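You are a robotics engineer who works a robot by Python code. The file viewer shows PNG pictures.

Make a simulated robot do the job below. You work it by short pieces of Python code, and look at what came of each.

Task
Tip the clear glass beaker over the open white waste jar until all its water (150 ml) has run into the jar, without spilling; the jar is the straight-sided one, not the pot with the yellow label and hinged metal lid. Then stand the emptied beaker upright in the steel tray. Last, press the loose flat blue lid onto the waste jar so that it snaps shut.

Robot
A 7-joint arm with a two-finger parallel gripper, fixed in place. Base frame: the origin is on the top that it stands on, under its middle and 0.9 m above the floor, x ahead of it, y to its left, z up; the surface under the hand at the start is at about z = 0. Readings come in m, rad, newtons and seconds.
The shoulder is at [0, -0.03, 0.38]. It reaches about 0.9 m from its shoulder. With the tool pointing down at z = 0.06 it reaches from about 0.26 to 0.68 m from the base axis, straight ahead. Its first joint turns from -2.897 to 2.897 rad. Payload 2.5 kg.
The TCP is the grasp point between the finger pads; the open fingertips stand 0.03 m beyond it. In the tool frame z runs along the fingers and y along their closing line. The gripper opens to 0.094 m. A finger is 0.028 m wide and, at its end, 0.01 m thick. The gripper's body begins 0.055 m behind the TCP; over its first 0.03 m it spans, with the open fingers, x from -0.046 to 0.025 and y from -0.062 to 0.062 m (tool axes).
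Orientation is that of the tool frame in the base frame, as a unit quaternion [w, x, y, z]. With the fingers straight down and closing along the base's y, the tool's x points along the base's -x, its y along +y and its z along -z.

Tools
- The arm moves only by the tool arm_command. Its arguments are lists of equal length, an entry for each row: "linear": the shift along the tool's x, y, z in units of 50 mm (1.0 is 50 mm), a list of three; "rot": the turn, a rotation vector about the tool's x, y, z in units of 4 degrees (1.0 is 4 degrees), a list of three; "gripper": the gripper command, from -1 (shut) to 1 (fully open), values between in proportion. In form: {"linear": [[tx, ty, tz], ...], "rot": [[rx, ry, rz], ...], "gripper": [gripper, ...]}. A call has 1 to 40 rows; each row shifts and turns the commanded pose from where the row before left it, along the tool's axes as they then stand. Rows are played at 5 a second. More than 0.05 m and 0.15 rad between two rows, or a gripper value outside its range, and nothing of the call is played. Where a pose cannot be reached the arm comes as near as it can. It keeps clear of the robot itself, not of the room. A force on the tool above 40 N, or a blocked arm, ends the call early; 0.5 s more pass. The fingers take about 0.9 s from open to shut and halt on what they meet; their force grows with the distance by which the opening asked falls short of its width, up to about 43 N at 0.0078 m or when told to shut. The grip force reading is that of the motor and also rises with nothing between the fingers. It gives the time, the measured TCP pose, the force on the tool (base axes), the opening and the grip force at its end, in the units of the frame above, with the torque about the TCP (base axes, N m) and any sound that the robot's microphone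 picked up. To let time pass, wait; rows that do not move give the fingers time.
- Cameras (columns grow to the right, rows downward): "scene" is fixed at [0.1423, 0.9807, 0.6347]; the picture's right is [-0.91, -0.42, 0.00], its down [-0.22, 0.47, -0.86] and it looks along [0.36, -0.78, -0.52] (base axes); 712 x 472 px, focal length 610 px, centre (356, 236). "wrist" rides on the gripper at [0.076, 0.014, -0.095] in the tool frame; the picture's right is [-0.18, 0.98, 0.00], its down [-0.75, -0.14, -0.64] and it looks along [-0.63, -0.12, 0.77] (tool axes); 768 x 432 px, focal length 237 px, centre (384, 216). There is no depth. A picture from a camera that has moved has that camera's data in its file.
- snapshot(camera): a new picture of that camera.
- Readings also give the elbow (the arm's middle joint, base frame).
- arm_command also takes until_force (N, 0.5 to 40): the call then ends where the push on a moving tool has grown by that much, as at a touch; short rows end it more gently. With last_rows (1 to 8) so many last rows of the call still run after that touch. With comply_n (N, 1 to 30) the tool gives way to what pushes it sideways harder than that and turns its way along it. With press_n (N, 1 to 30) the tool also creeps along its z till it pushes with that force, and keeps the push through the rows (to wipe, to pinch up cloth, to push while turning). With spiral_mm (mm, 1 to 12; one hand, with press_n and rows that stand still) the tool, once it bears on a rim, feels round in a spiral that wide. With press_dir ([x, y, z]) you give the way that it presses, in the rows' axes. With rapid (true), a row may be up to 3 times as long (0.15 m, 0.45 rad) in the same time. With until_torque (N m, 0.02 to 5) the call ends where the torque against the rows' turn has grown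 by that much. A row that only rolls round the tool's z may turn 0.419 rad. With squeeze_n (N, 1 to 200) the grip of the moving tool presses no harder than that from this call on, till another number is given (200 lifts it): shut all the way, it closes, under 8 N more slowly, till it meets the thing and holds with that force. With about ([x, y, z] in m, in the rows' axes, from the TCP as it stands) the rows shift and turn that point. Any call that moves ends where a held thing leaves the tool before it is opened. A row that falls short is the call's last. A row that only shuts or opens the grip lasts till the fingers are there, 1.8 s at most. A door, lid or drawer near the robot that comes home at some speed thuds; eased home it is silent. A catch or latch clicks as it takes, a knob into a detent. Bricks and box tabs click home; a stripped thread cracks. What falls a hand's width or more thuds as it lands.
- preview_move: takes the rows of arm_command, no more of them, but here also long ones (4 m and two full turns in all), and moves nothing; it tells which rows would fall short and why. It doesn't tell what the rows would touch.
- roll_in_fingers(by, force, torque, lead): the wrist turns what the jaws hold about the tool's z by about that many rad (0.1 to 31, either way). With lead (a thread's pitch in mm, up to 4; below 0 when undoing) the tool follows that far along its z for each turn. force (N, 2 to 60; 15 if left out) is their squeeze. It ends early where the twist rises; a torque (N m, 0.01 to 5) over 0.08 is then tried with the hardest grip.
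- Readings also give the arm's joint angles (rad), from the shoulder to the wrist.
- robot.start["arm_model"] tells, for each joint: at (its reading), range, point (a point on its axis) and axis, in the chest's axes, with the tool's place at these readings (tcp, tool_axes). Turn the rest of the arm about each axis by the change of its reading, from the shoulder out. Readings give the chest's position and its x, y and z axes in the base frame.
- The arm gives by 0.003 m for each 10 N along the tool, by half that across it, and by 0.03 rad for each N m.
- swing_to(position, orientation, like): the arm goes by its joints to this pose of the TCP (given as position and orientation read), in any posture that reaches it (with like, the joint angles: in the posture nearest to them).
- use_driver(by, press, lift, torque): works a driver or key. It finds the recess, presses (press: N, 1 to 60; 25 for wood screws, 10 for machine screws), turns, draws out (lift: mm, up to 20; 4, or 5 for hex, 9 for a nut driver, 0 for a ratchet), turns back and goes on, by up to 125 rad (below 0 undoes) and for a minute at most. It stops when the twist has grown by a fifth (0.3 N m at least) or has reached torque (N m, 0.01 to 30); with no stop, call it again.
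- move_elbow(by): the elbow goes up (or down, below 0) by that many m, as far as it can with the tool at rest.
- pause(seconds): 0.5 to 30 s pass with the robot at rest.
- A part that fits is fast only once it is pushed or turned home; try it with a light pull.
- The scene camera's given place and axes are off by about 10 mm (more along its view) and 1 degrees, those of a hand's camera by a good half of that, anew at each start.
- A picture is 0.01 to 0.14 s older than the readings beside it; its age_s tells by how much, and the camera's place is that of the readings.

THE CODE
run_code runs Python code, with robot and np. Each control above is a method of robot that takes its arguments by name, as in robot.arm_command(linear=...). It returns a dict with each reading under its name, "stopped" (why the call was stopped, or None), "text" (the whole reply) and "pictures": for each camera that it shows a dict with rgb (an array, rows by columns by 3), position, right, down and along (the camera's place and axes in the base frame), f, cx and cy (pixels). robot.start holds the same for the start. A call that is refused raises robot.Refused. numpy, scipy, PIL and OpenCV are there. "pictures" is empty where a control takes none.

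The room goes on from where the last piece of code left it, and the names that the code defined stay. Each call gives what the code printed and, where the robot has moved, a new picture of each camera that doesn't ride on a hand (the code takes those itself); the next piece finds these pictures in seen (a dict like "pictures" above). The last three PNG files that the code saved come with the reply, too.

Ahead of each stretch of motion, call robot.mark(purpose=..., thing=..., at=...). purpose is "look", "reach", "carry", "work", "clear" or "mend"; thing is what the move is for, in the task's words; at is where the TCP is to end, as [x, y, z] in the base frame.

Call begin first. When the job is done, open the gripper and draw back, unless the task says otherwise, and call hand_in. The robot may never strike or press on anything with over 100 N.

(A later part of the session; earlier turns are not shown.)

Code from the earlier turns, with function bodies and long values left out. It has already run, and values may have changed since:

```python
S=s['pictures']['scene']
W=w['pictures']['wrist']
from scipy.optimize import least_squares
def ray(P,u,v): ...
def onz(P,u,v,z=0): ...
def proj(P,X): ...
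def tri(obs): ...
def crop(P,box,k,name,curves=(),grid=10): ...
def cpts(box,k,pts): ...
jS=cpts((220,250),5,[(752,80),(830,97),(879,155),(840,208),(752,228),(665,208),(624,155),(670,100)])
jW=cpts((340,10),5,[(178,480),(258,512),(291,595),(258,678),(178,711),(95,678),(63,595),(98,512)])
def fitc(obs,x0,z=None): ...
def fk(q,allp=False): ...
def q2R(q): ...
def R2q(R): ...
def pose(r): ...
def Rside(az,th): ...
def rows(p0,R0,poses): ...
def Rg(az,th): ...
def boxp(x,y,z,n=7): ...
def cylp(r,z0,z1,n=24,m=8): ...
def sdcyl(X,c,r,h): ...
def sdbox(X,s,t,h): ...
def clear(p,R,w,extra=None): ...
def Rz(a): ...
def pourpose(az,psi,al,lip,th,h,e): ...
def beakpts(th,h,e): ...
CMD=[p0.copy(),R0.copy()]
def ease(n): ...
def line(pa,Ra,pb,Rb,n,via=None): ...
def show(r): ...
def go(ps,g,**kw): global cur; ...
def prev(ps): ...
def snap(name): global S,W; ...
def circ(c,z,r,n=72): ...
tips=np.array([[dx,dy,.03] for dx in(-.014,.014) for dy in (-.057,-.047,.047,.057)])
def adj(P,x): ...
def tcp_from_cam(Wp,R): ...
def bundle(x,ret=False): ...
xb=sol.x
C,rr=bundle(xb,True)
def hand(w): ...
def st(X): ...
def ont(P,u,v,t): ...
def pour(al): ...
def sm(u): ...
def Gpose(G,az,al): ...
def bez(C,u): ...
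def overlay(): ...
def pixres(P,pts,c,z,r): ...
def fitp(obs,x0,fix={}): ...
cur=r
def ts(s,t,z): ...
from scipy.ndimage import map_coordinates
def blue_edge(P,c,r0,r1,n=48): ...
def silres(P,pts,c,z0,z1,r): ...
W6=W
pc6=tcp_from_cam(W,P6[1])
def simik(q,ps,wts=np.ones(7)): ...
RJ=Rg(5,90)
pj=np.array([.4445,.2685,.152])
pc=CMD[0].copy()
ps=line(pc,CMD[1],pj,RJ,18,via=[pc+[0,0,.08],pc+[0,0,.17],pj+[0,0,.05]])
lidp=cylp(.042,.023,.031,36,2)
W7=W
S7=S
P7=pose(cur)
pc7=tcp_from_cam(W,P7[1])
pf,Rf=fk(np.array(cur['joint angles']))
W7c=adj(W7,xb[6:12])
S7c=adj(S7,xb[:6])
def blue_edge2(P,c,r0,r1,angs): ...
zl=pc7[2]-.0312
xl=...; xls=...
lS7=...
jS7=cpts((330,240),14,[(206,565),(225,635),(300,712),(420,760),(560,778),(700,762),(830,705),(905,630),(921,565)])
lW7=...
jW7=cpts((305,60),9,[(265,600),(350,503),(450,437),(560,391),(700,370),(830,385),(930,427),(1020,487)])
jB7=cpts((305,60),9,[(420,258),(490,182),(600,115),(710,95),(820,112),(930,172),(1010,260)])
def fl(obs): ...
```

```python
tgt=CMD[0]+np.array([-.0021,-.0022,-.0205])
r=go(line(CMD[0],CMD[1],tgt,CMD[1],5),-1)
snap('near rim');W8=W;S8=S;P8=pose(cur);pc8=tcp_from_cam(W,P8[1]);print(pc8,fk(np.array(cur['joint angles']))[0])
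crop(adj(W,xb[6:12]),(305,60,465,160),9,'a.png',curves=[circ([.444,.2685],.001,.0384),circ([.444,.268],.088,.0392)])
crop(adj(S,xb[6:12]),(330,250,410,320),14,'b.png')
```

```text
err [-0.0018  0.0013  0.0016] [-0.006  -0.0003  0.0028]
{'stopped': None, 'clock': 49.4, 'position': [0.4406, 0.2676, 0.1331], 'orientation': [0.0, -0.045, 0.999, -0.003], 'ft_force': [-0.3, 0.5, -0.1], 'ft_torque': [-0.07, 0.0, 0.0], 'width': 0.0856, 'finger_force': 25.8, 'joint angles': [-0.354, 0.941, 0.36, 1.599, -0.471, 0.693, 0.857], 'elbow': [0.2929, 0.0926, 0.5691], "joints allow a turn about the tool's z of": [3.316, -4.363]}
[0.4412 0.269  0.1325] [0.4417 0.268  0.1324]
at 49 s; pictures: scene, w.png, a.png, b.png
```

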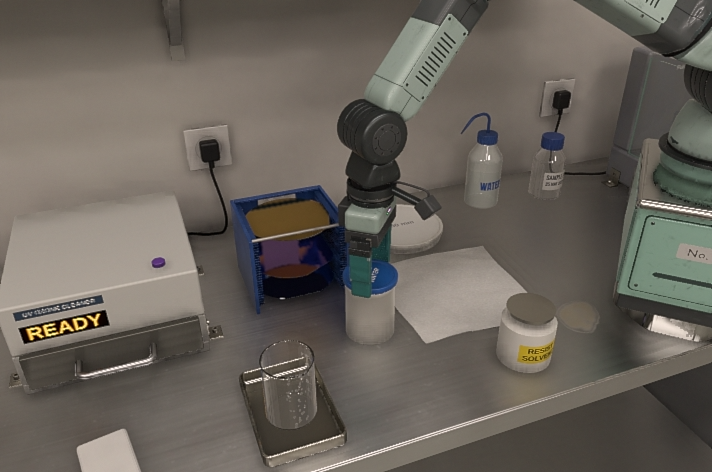

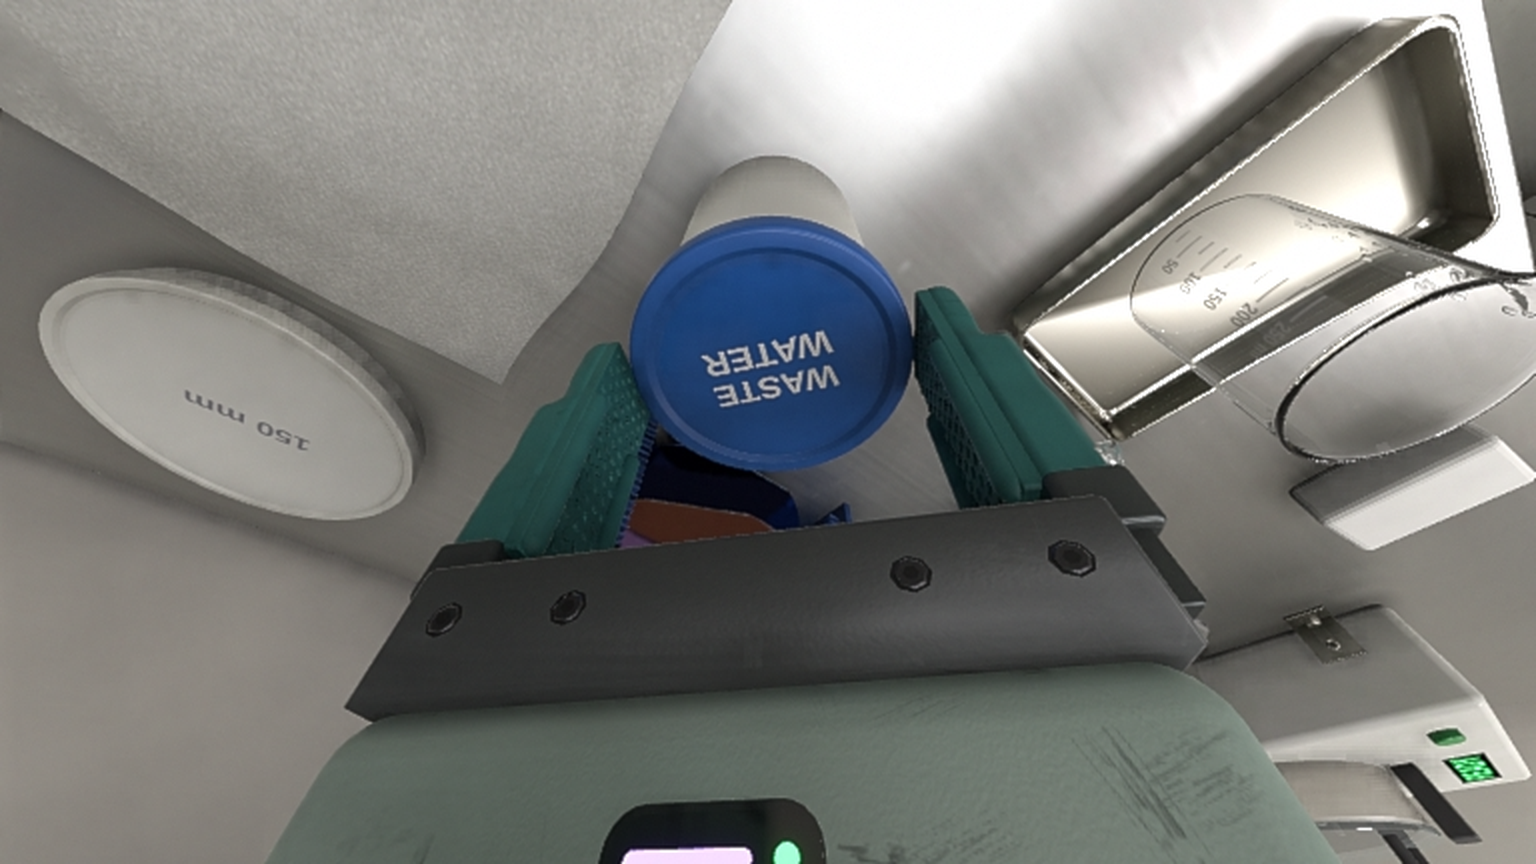

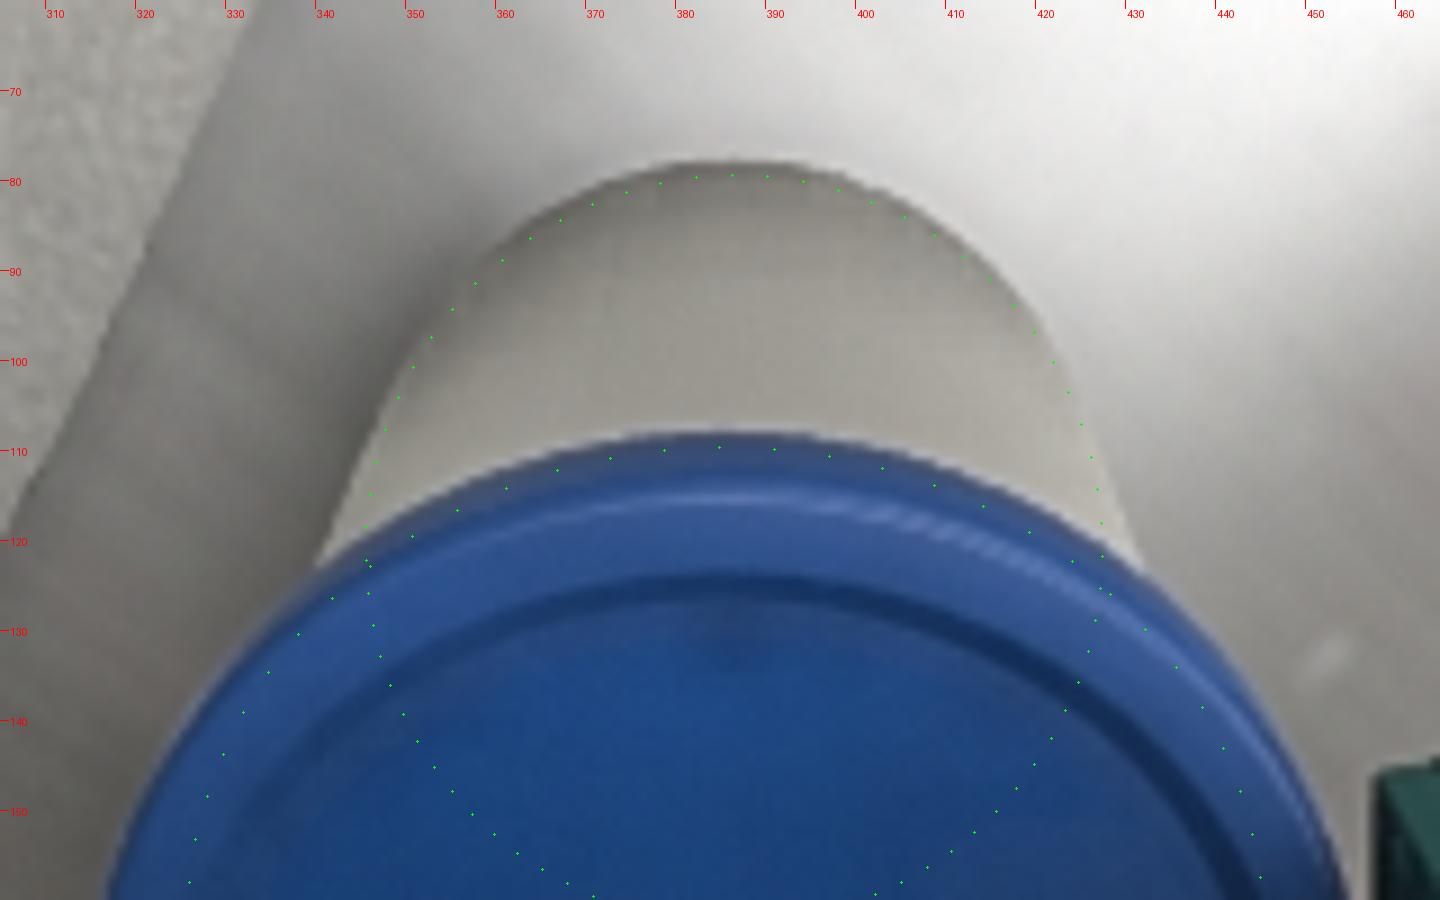

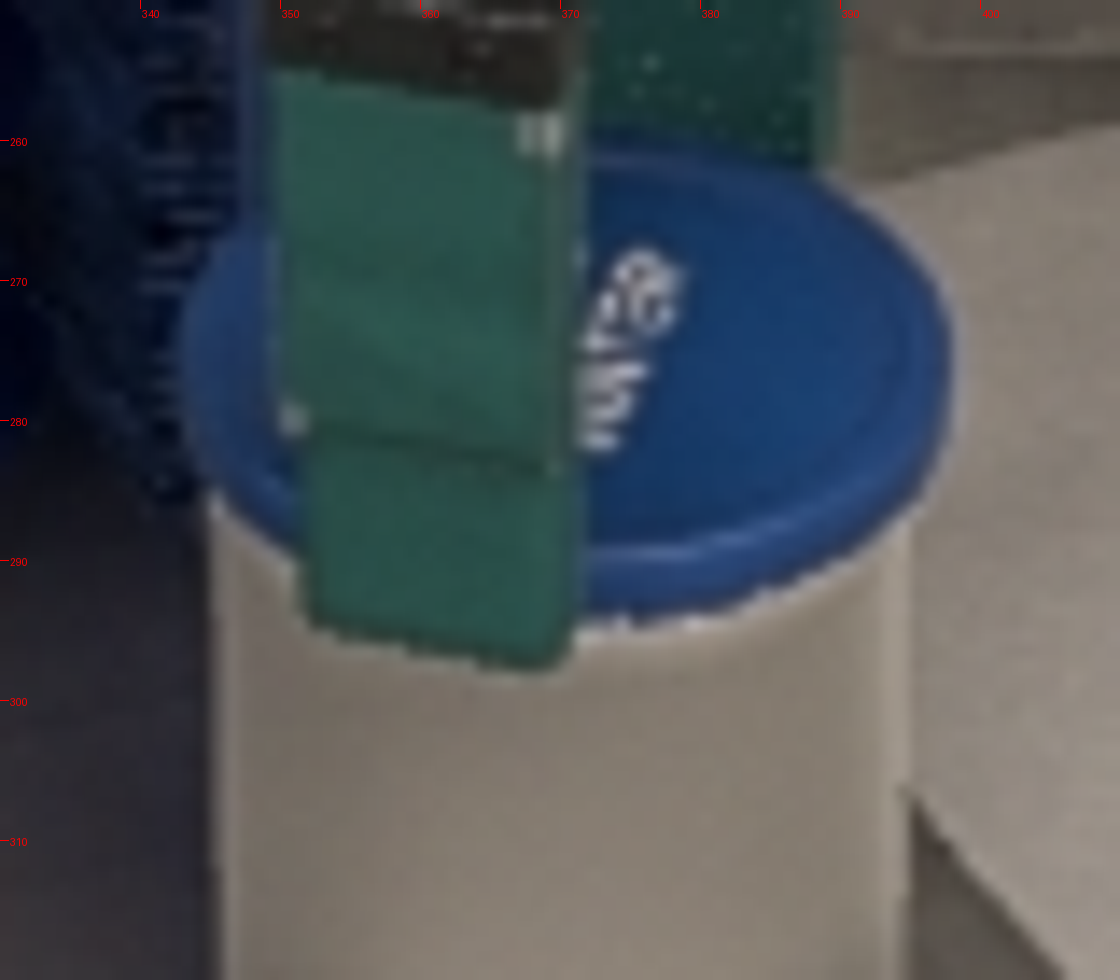

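```python
robot.mark(purpose='work',thing='blue lid: press it onto the waste jar till it snaps shut',at=[.4415,.268,.121])
r=go([(CMD[0],CMD[1])]*10,-1,press_n=28,squeeze_n=40);print(r['text'])
CMD[0]=pose(r)[0]
snap('pressed');pc9=tcp_from_cam(W,pose(cur)[1]);print(pc9)
crop(adj(S,xb[:6]),(330,250,410,350),11,'b.png')
```

```text
err [-0.0003  0.0012 -0.0067] [-0.0079 -0.0023  0.0028]
{'stopped': None, 'clock': 51.6, 'position': [0.4421, 0.2675, 0.1248], 'orientation': [0.001, -0.045, 0.999, -0.004], 'ft_force': [-5.4, -4.3, 29.0], 'mean force': [-3.11, -2.71, 20.77], 'ft_torque': [-0.12, 0.18, -0.01], 'width': 0.0851, 'finger_force': 42.2, 'joint angles': [-0.361, 0.96, 0.349, 1.592, -0.475, 0.681, 0.859], 'elbow': [0.2936, 0.0951, 0.5609], "joints allow a turn about the tool's z of": [3.316, -4.363], 'heard': 'snap'}
clock: 51.6
position: [0.4421, 0.2675, 0.1248]
orientation: [0.001, -0.045, 0.999, -0.004]
ft_force: [-5.4, -4.3, 29.0]
mean force: [-3.11, -2.71, 20.77]
ft_torque: [-0.12, 0.18, -0.01]
width: 0.0851
finger_force: 42.2
joint angles: [-0.361, 0.96, 0.349, 1.592, -0.475, 0.681, 0.859]
elbow: [0.2936, 0.0951, 0.5609]
joints allow a turn about the tool's z of: [3.316, -4.363]
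chest position: [-0.0001, -0.0001, 0.3796]
chest axes: [[1.0, 0.0, 0.0004], [0.0, 1.0, 0.0003], [-0.0004, -0.0003, 1.0]]
heard: snap
[0.4412 0.2683 0.1223]
at 52 s; pictures: scene, s.png, w.png, b.png
```

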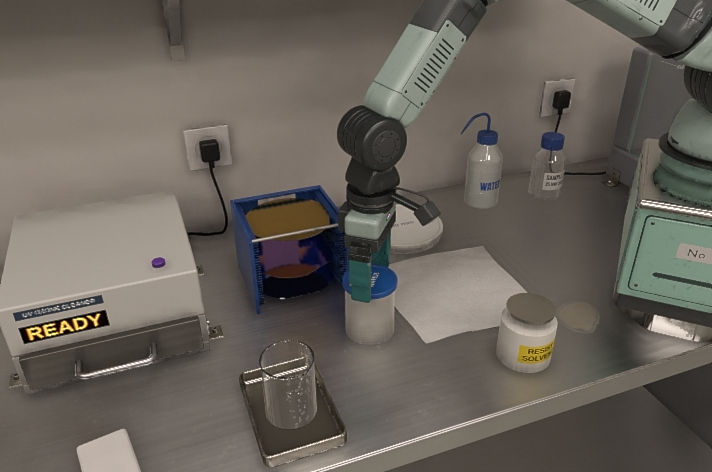

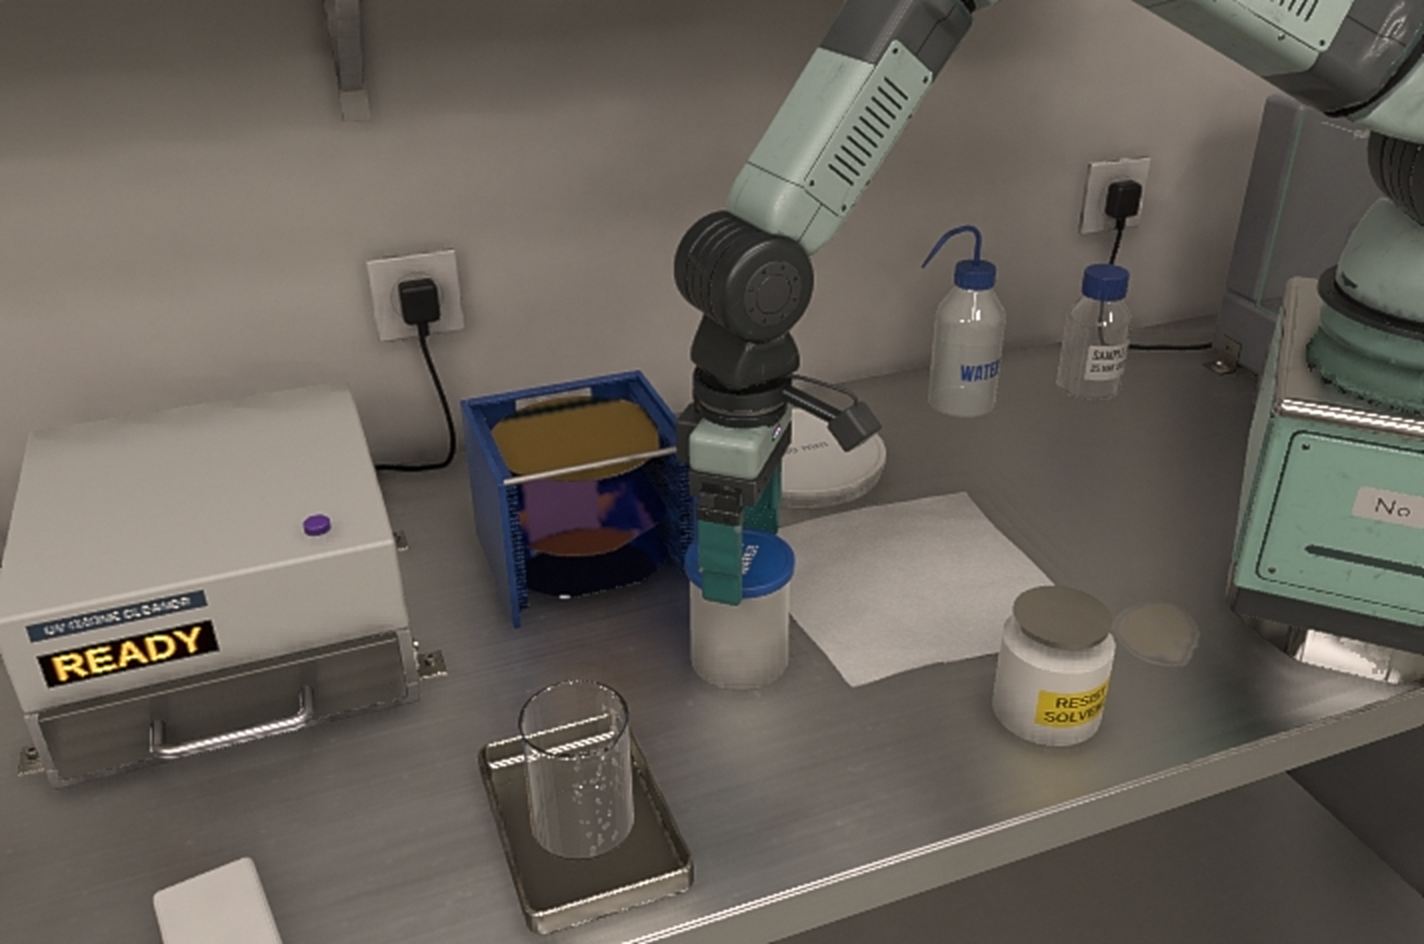

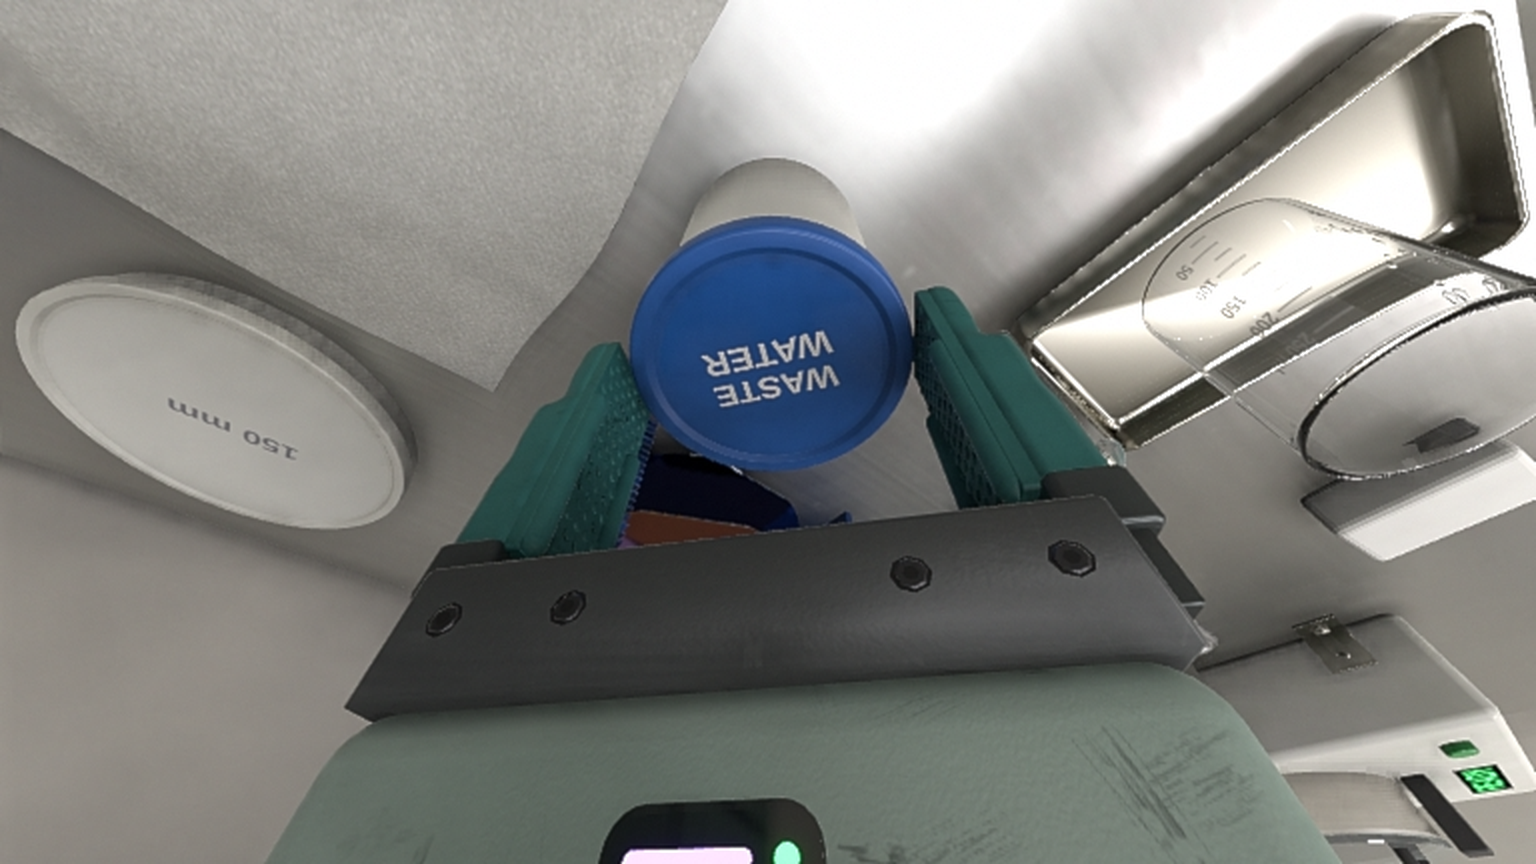

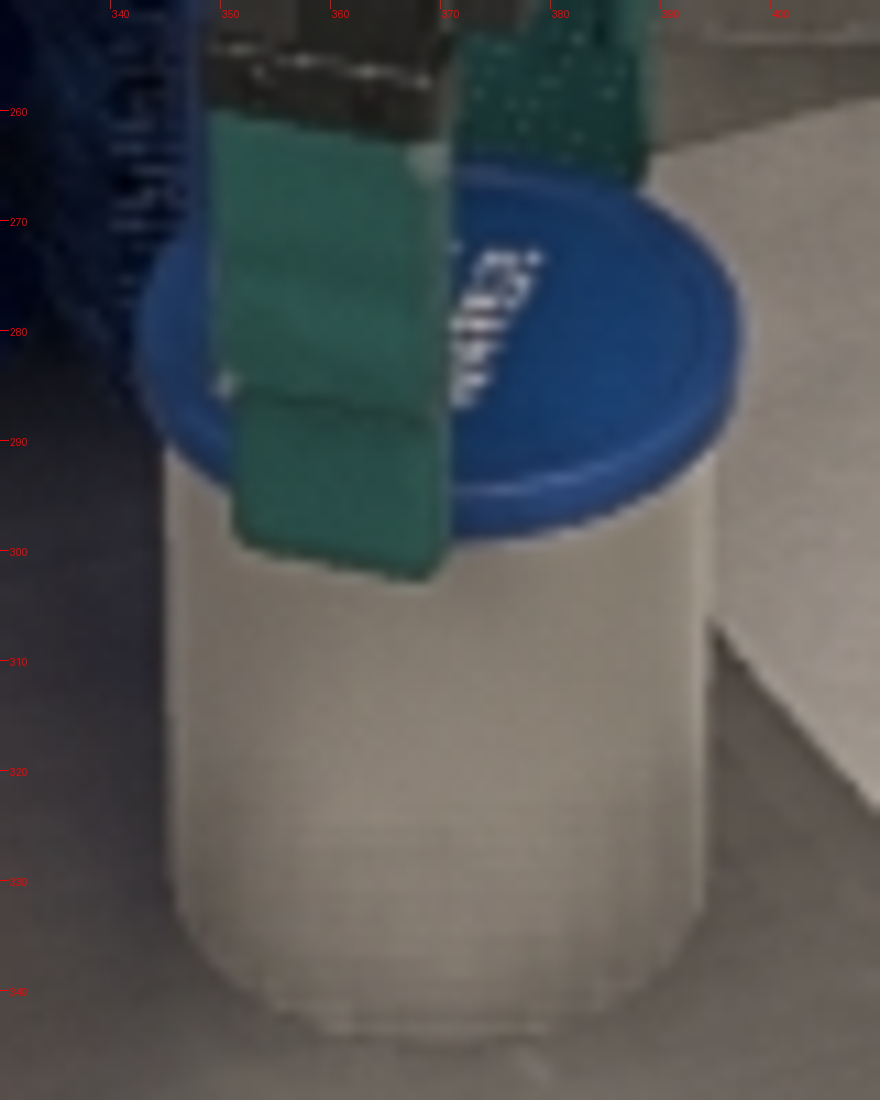

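```python
z_press=fk(np.array(cur['joint angles']))[0][2]
robot.mark(purpose='work',thing='blue lid: light pull to check that it holds',at=[.442,.2675,.128])
pc,Rc=CMD[0].copy(),CMD[1]
ps=line(pc,Rc,pc+[0,0,.009],Rc,4);ps+= [ps[-1]]*5
r=go(ps,-1);print(z_press,fk(np.array(cur['joint angles']))[0])
```

```text
err [ 0.0002 -0.0002 -0.0089] [-0.004  -0.0002  0.0008]
{'stopped': None, 'clock': 53.5, 'position': [0.4423, 0.2673, 0.1249], 'orientation': [0.0, -0.044, 0.999, -0.002], 'ft_force': [-2.9, -0.9, 7.2], 'mean force': [-2.41, 0.46, 7.16], 'ft_torque': [0.01, 0.06, 0.01], 'width': 0.0851, 'finger_force': 41.4, 'joint angles': [-0.36, 0.958, 0.349, 1.593, -0.471, 0.679, 0.853], 'elbow': [0.2932, 0.0918, 0.5634], "joints allow a turn about the tool's z of": [3.316, -4.363]}
0.1228768016664788 [0.4427 0.2676 0.1237]
at 54 s; pictures: scene
```

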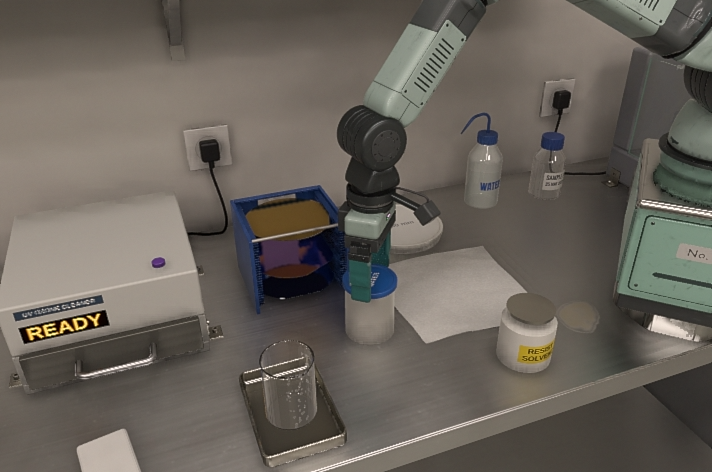

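```python
CMD[0]=pose(cur)[0]-[0,0,.003];pc=CMD[0].copy()
ps=line(pc,Rc,pc+[0,0,.007],Rc,3);ps+= [ps[-1]]*2
r=go(ps,-1)
r=robot.pause(seconds=1.0);cur=r;show(r);print(fk(np.array(cur['joint angles']))[0])
snap('pull');crop(adj(S,xb[:6]),(330,250,410,350),11,'b.png')
```

```text
err [-0.0012 -0.0001 -0.0016] [-0.0061  0.0017  0.0028]
{'stopped': None, 'clock': 54.6, 'position': [0.4411, 0.2672, 0.1273], 'orientation': [-0.001, -0.045, 0.999, -0.003], 'ft_force': [-0.2, 0.1, -1.4], 'mean force': [0.08, 0.4, -1.98], 'ft_torque': [0.0, -0.04, -0.02], 'width': 0.0851, 'finger_force': 42.0, 'joint angles': [-0.358, 0.953, 0.351, 1.593, -0.468, 0.684, 0.852], 'elbow': [0.2961, 0.0943, 0.5604], "joints allow a turn about the tool's z of": [3.316, -4.363]}
{'stopped': None, 'clock': 55.6, 'position': [0.4411, 0.2673, 0.1274], 'orientation': [-0.001, -0.045, 0.999, -0.003], 'ft_force': [-0.2, 0.2, -1.8], 'mean force': [0.32, 0.28, -2.02], 'ft_torque': [-0.01, 0.0, 0.01], 'width': 0.0851, 'finger_force': 41.6, 'joint angles': [-0.358, 0.953, 0.351, 1.593, -0.468, 0.684, 0.852], 'elbow': [0.2961, 0.0943, 0.5604]}
[0.4431 0.2675 0.1265]
at 56 s; pictures: scene, s.png, w.png, b.png
```

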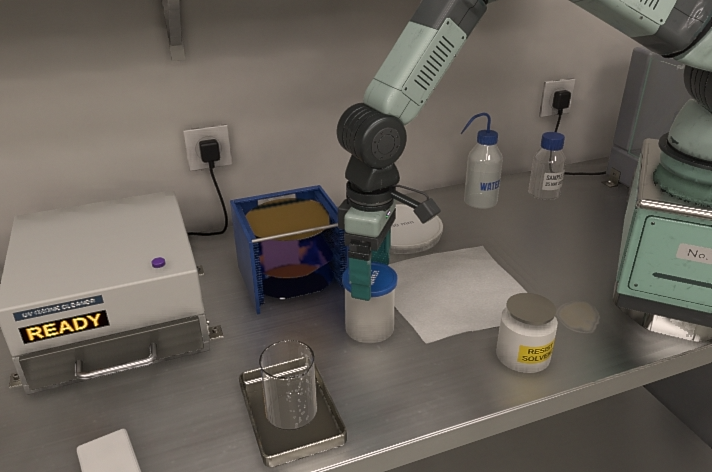

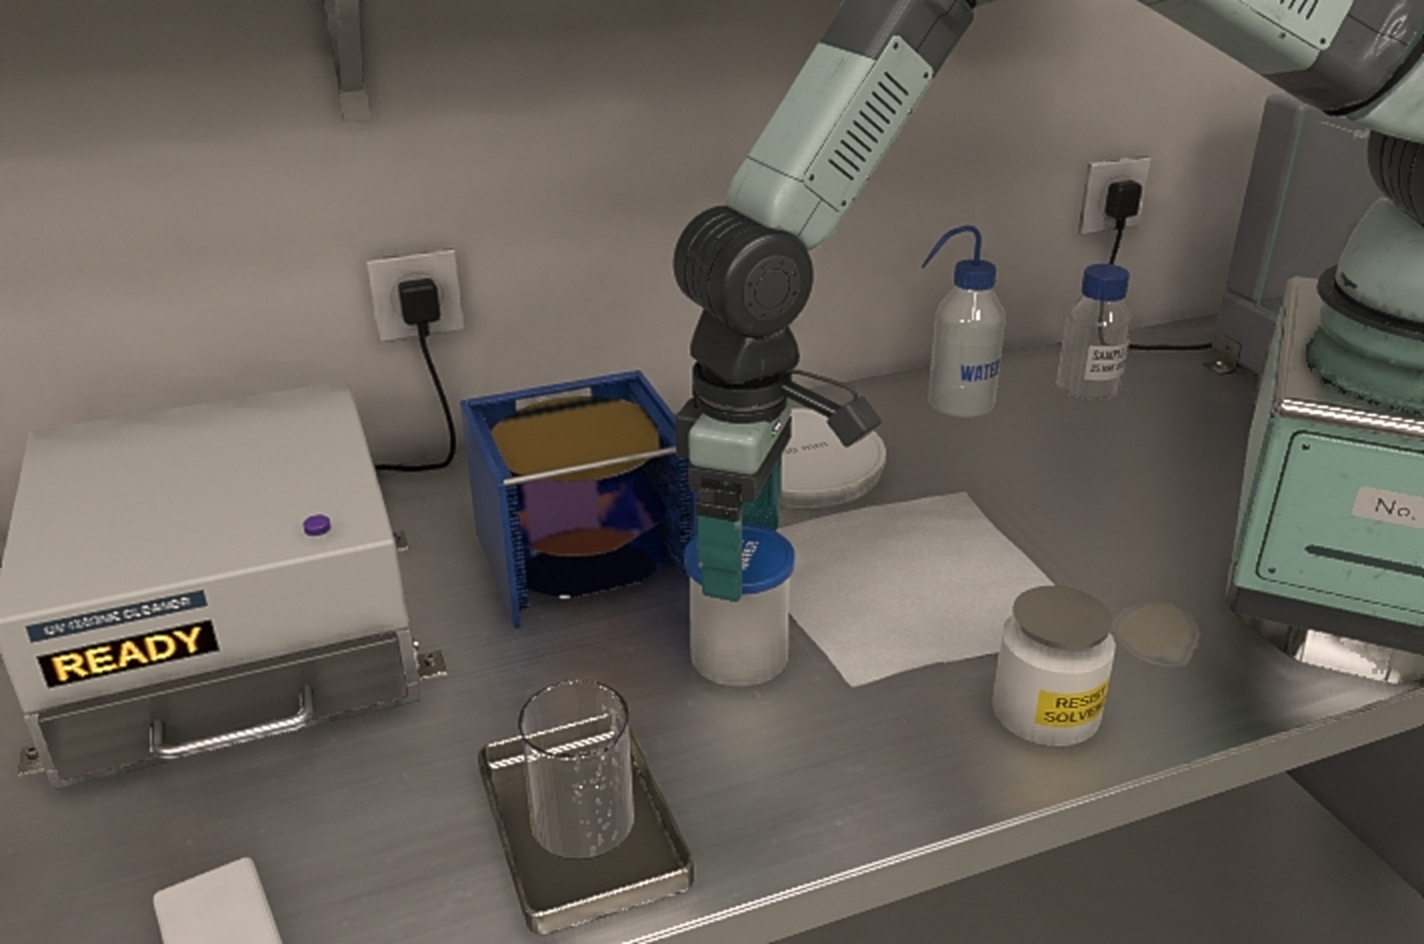

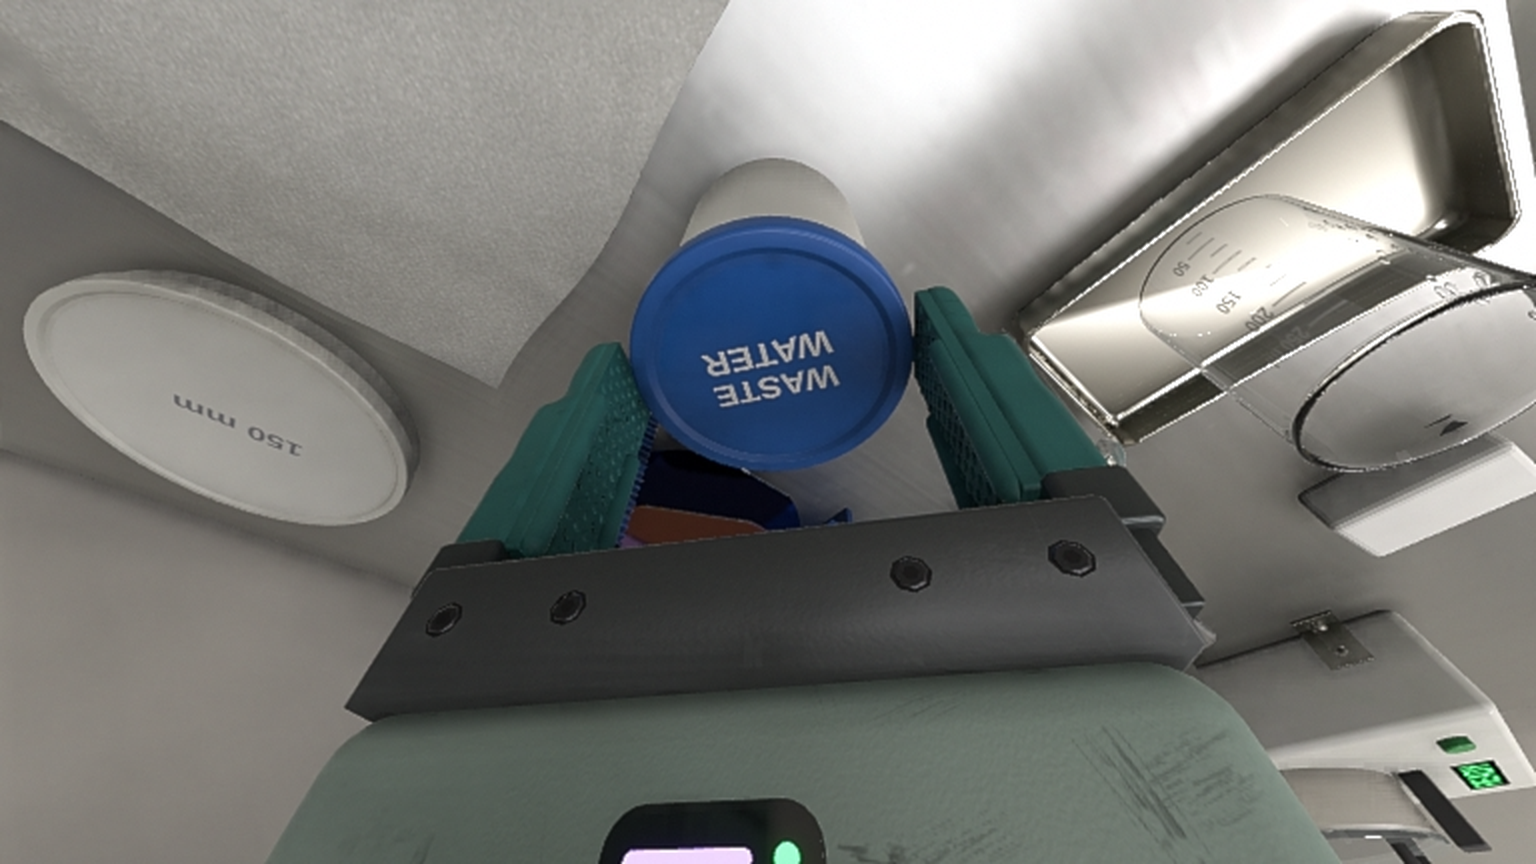

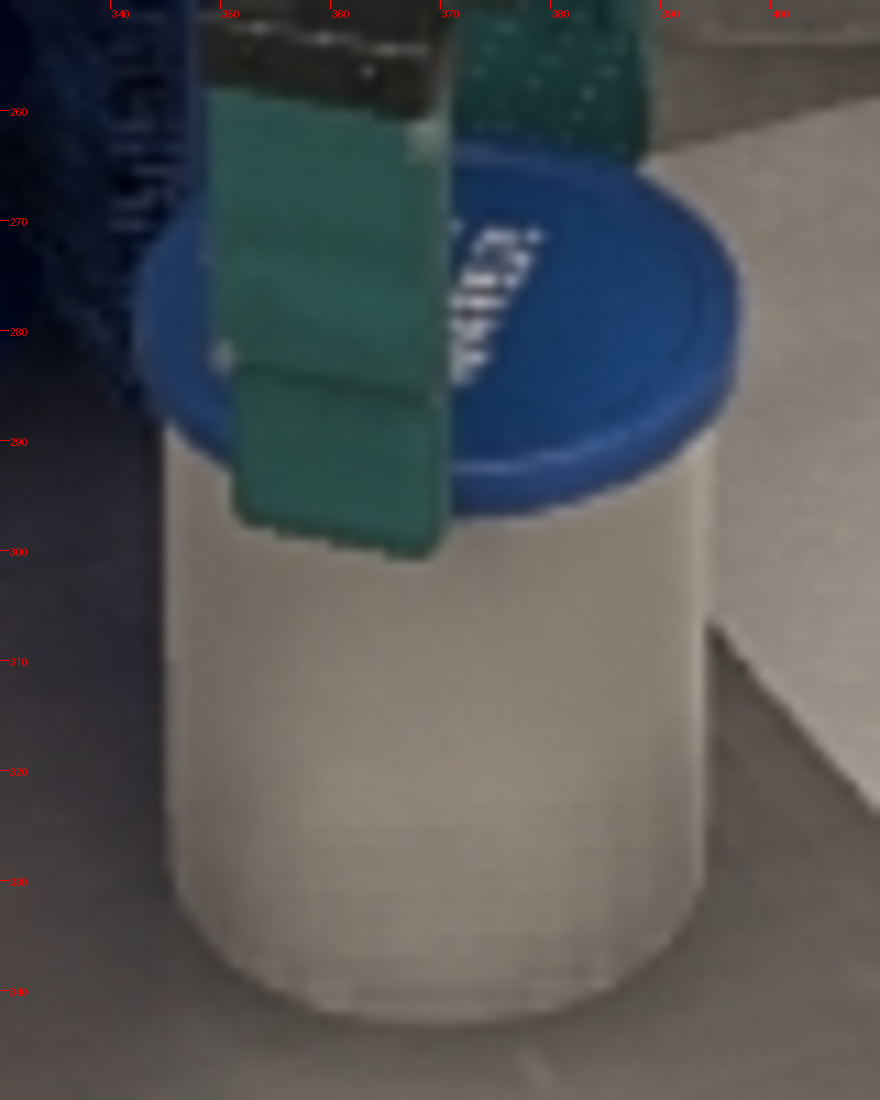

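```python
pc=CMD[0].copy()
robot.mark(purpose='carry',thing='closed waste jar, back onto the bench',at=[.442,.2675,.124])
r=go(line(pc,Rc,pc-[0,0,.0045],Rc,3),-1)
pe=np.array([.415,.30,.27]);pc=CMD[0].copy()
robot.mark(purpose='clear',thing='blue lid on the waste jar',at=pe.tolist())
r=go([(pc,Rc)],1);assert r['width']>.092
ps=line(pc,Rc,pe,Rc,10,via=[pc+[0,0,.09]])
print(st(fk(simik(cur['joint angles'],ps),True)[2][3]))
r=go(ps,1)
snap('end');crop(adj(S,xb[:6]),(220,240,450,472),5,'b.png')
```

```text
err [ 0.0002 -0.0001 -0.0001] [-0.006  -0.0003  0.0028]
{'stopped': None, 'clock': 56.4, 'position': [0.4425, 0.2672, 0.1243], 'orientation': [0.0, -0.045, 0.999, -0.003], 'ft_force': [-1.6, -0.7, 4.1], 'ft_torque': [-0.01, 0.05, 0.0], 'width': 0.0851, 'finger_force': 42.4, 'joint angles': [-0.36, 0.956, 0.347, 1.595, -0.469, 0.677, 0.853], 'elbow': [0.2932, 0.0938, 0.5607], "joints allow a turn about the tool's z of": [3.316, -4.363]}
err [ 0.0002 -0.0001 -0.0001] [-0.006  -0.0003  0.0028]
{'stopped': None, 'clock': 57.4, 'position': [0.4425, 0.2672, 0.1243], 'orientation': [0.0, -0.045, 0.999, -0.003], 'ft_force': [-0.1, -0.1, -1.2], 'mean force': [-0.05, -0.3, -0.05], 'ft_torque': [0.03, 0.0, 0.04], 'width': 0.0938, 'finger_force': 0.1, 'joint angles': [-0.36, 0.956, 0.347, 1.595, -0.469, 0.677, 0.853], 'elbow': [0.2932, 0.0938, 0.5607], "joints allow a turn about the tool's z of": [3.316, -4.363]}
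[ 0.2242 -0.1127  0.6375]
err [-0.0013  0.0008 -0.0014] [-0.006  -0.0003  0.0028]
{'stopped': None, 'clock': 59.7, 'position': [0.4137, 0.3008, 0.2686], 'orientation': [0.0, -0.045, 0.999, -0.003], 'ft_force': [0.6, -0.6, 0.6], 'ft_torque': [0.02, -0.05, 0.01], 'width': 0.0938, 'finger_force': 0.0, 'joint angles': [-0.387, 0.7, 0.431, 1.581, -0.347, 0.941, 0.848], 'elbow': [0.2357, 0.0842, 0.6387], "joints allow a turn about the tool's z of": [3.142, -4.363]}
at 60 s; pictures: scene, s.png, w.png, b.png
```

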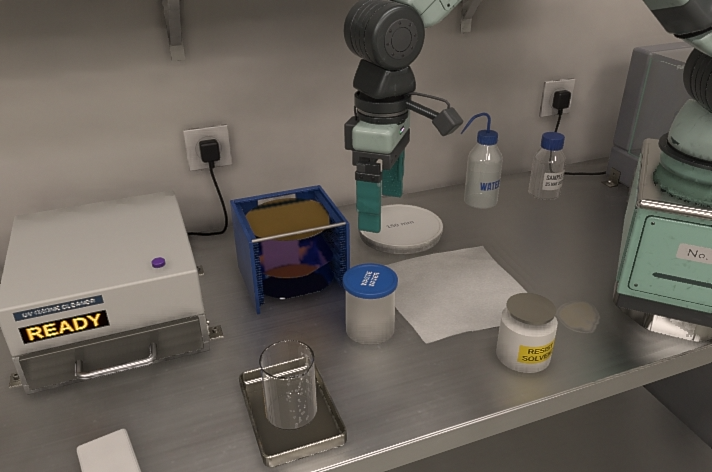

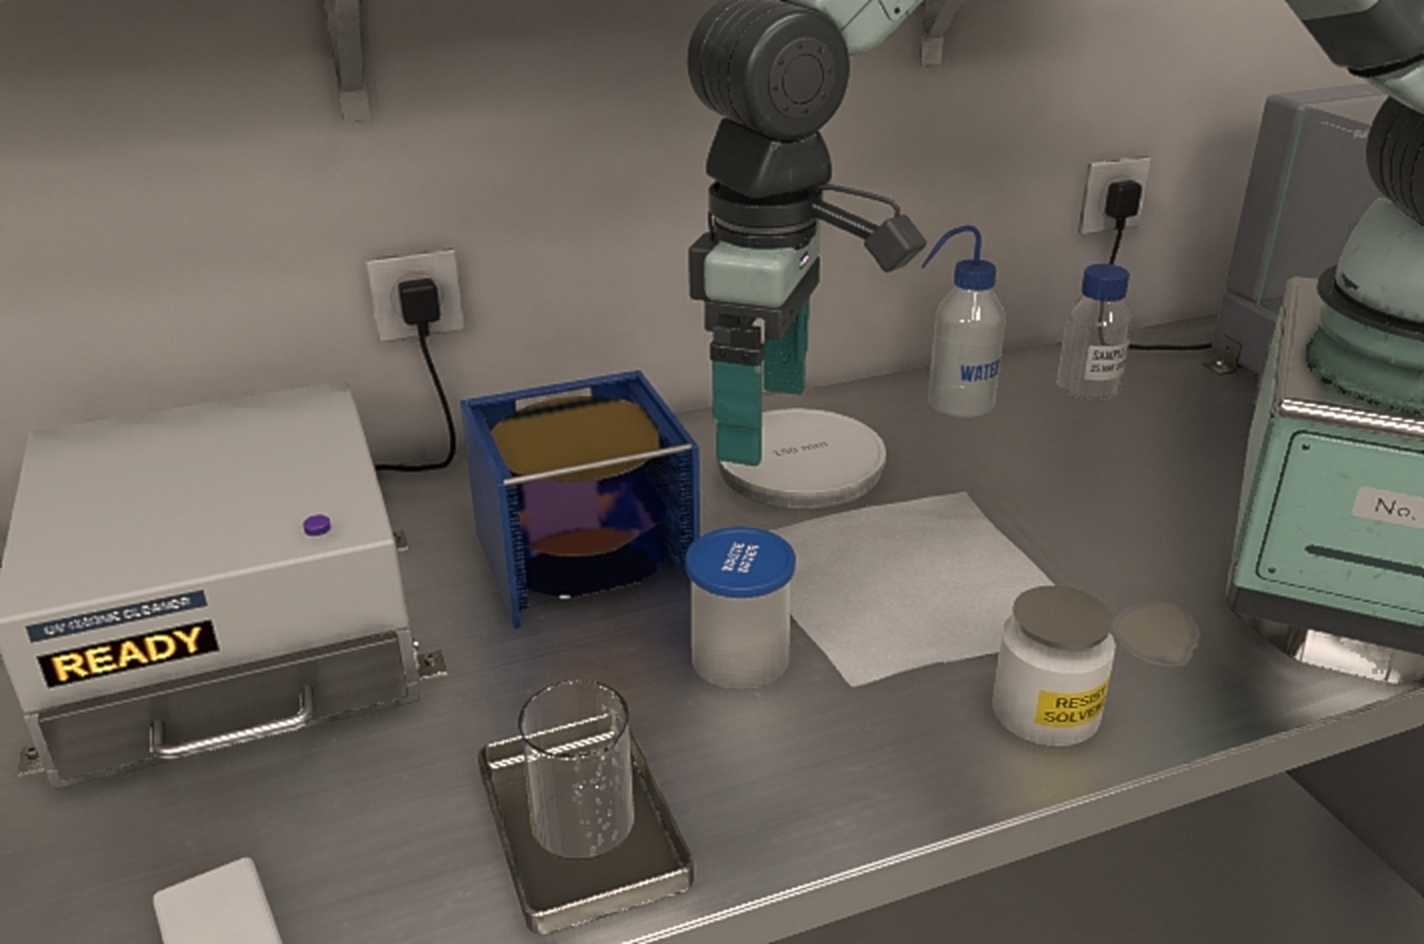

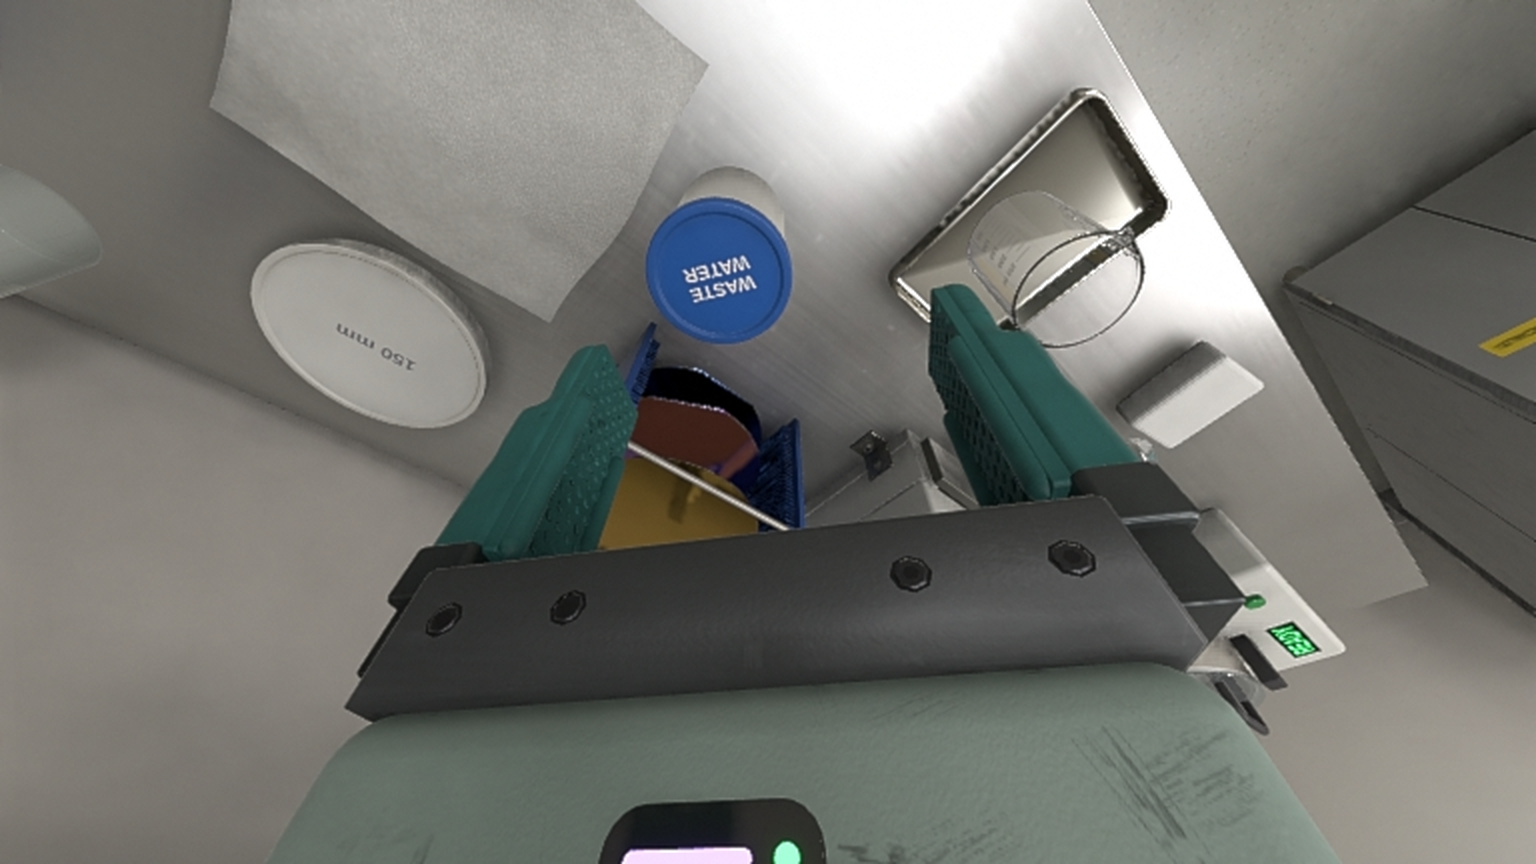

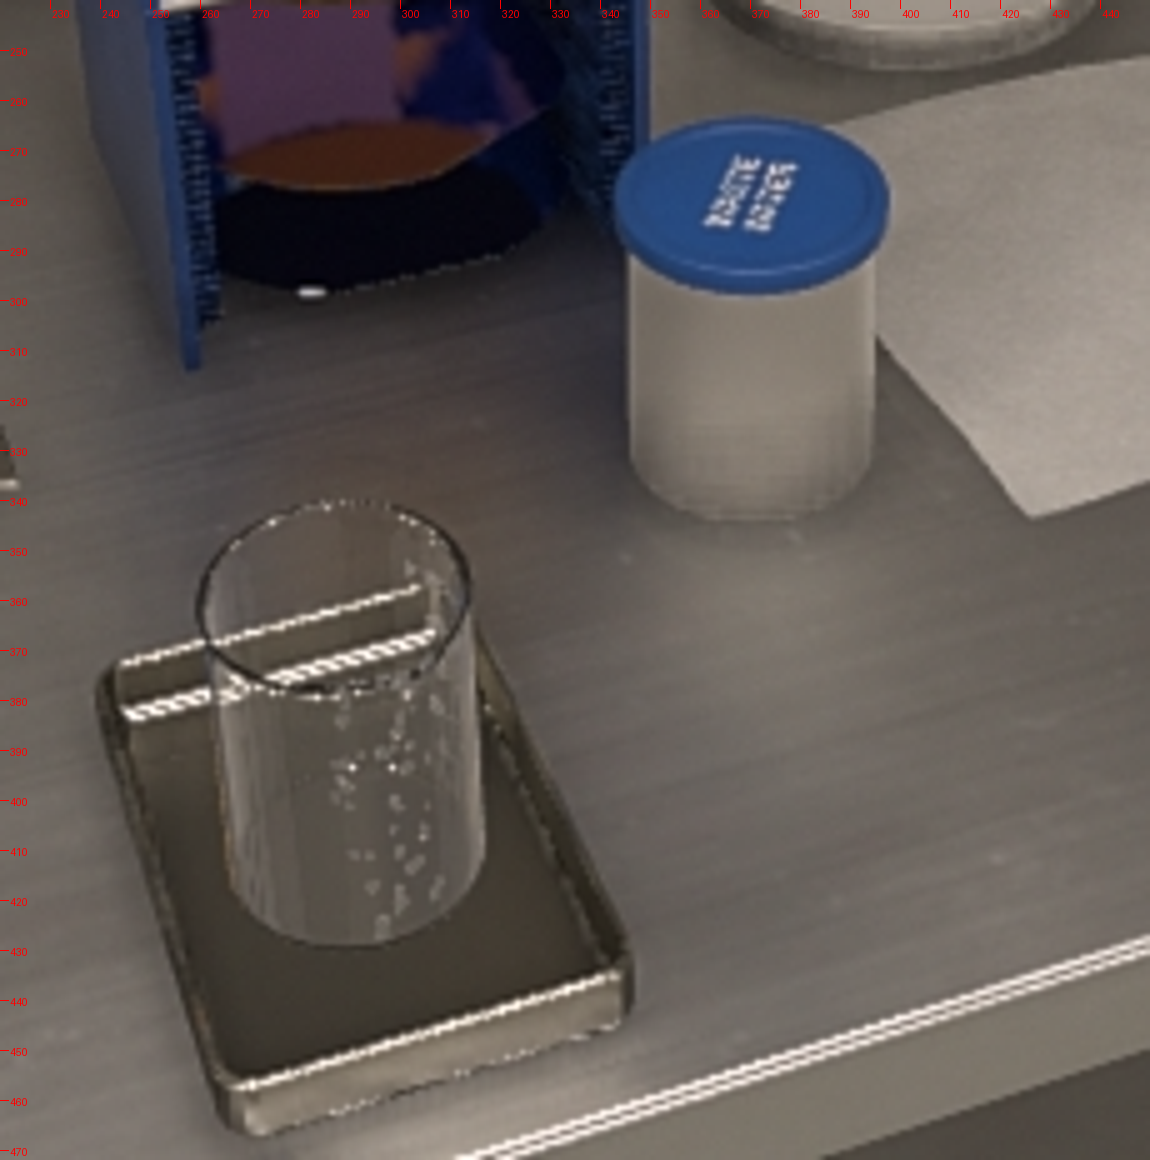

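Request:
hand_in()

```text
Handed in.
```

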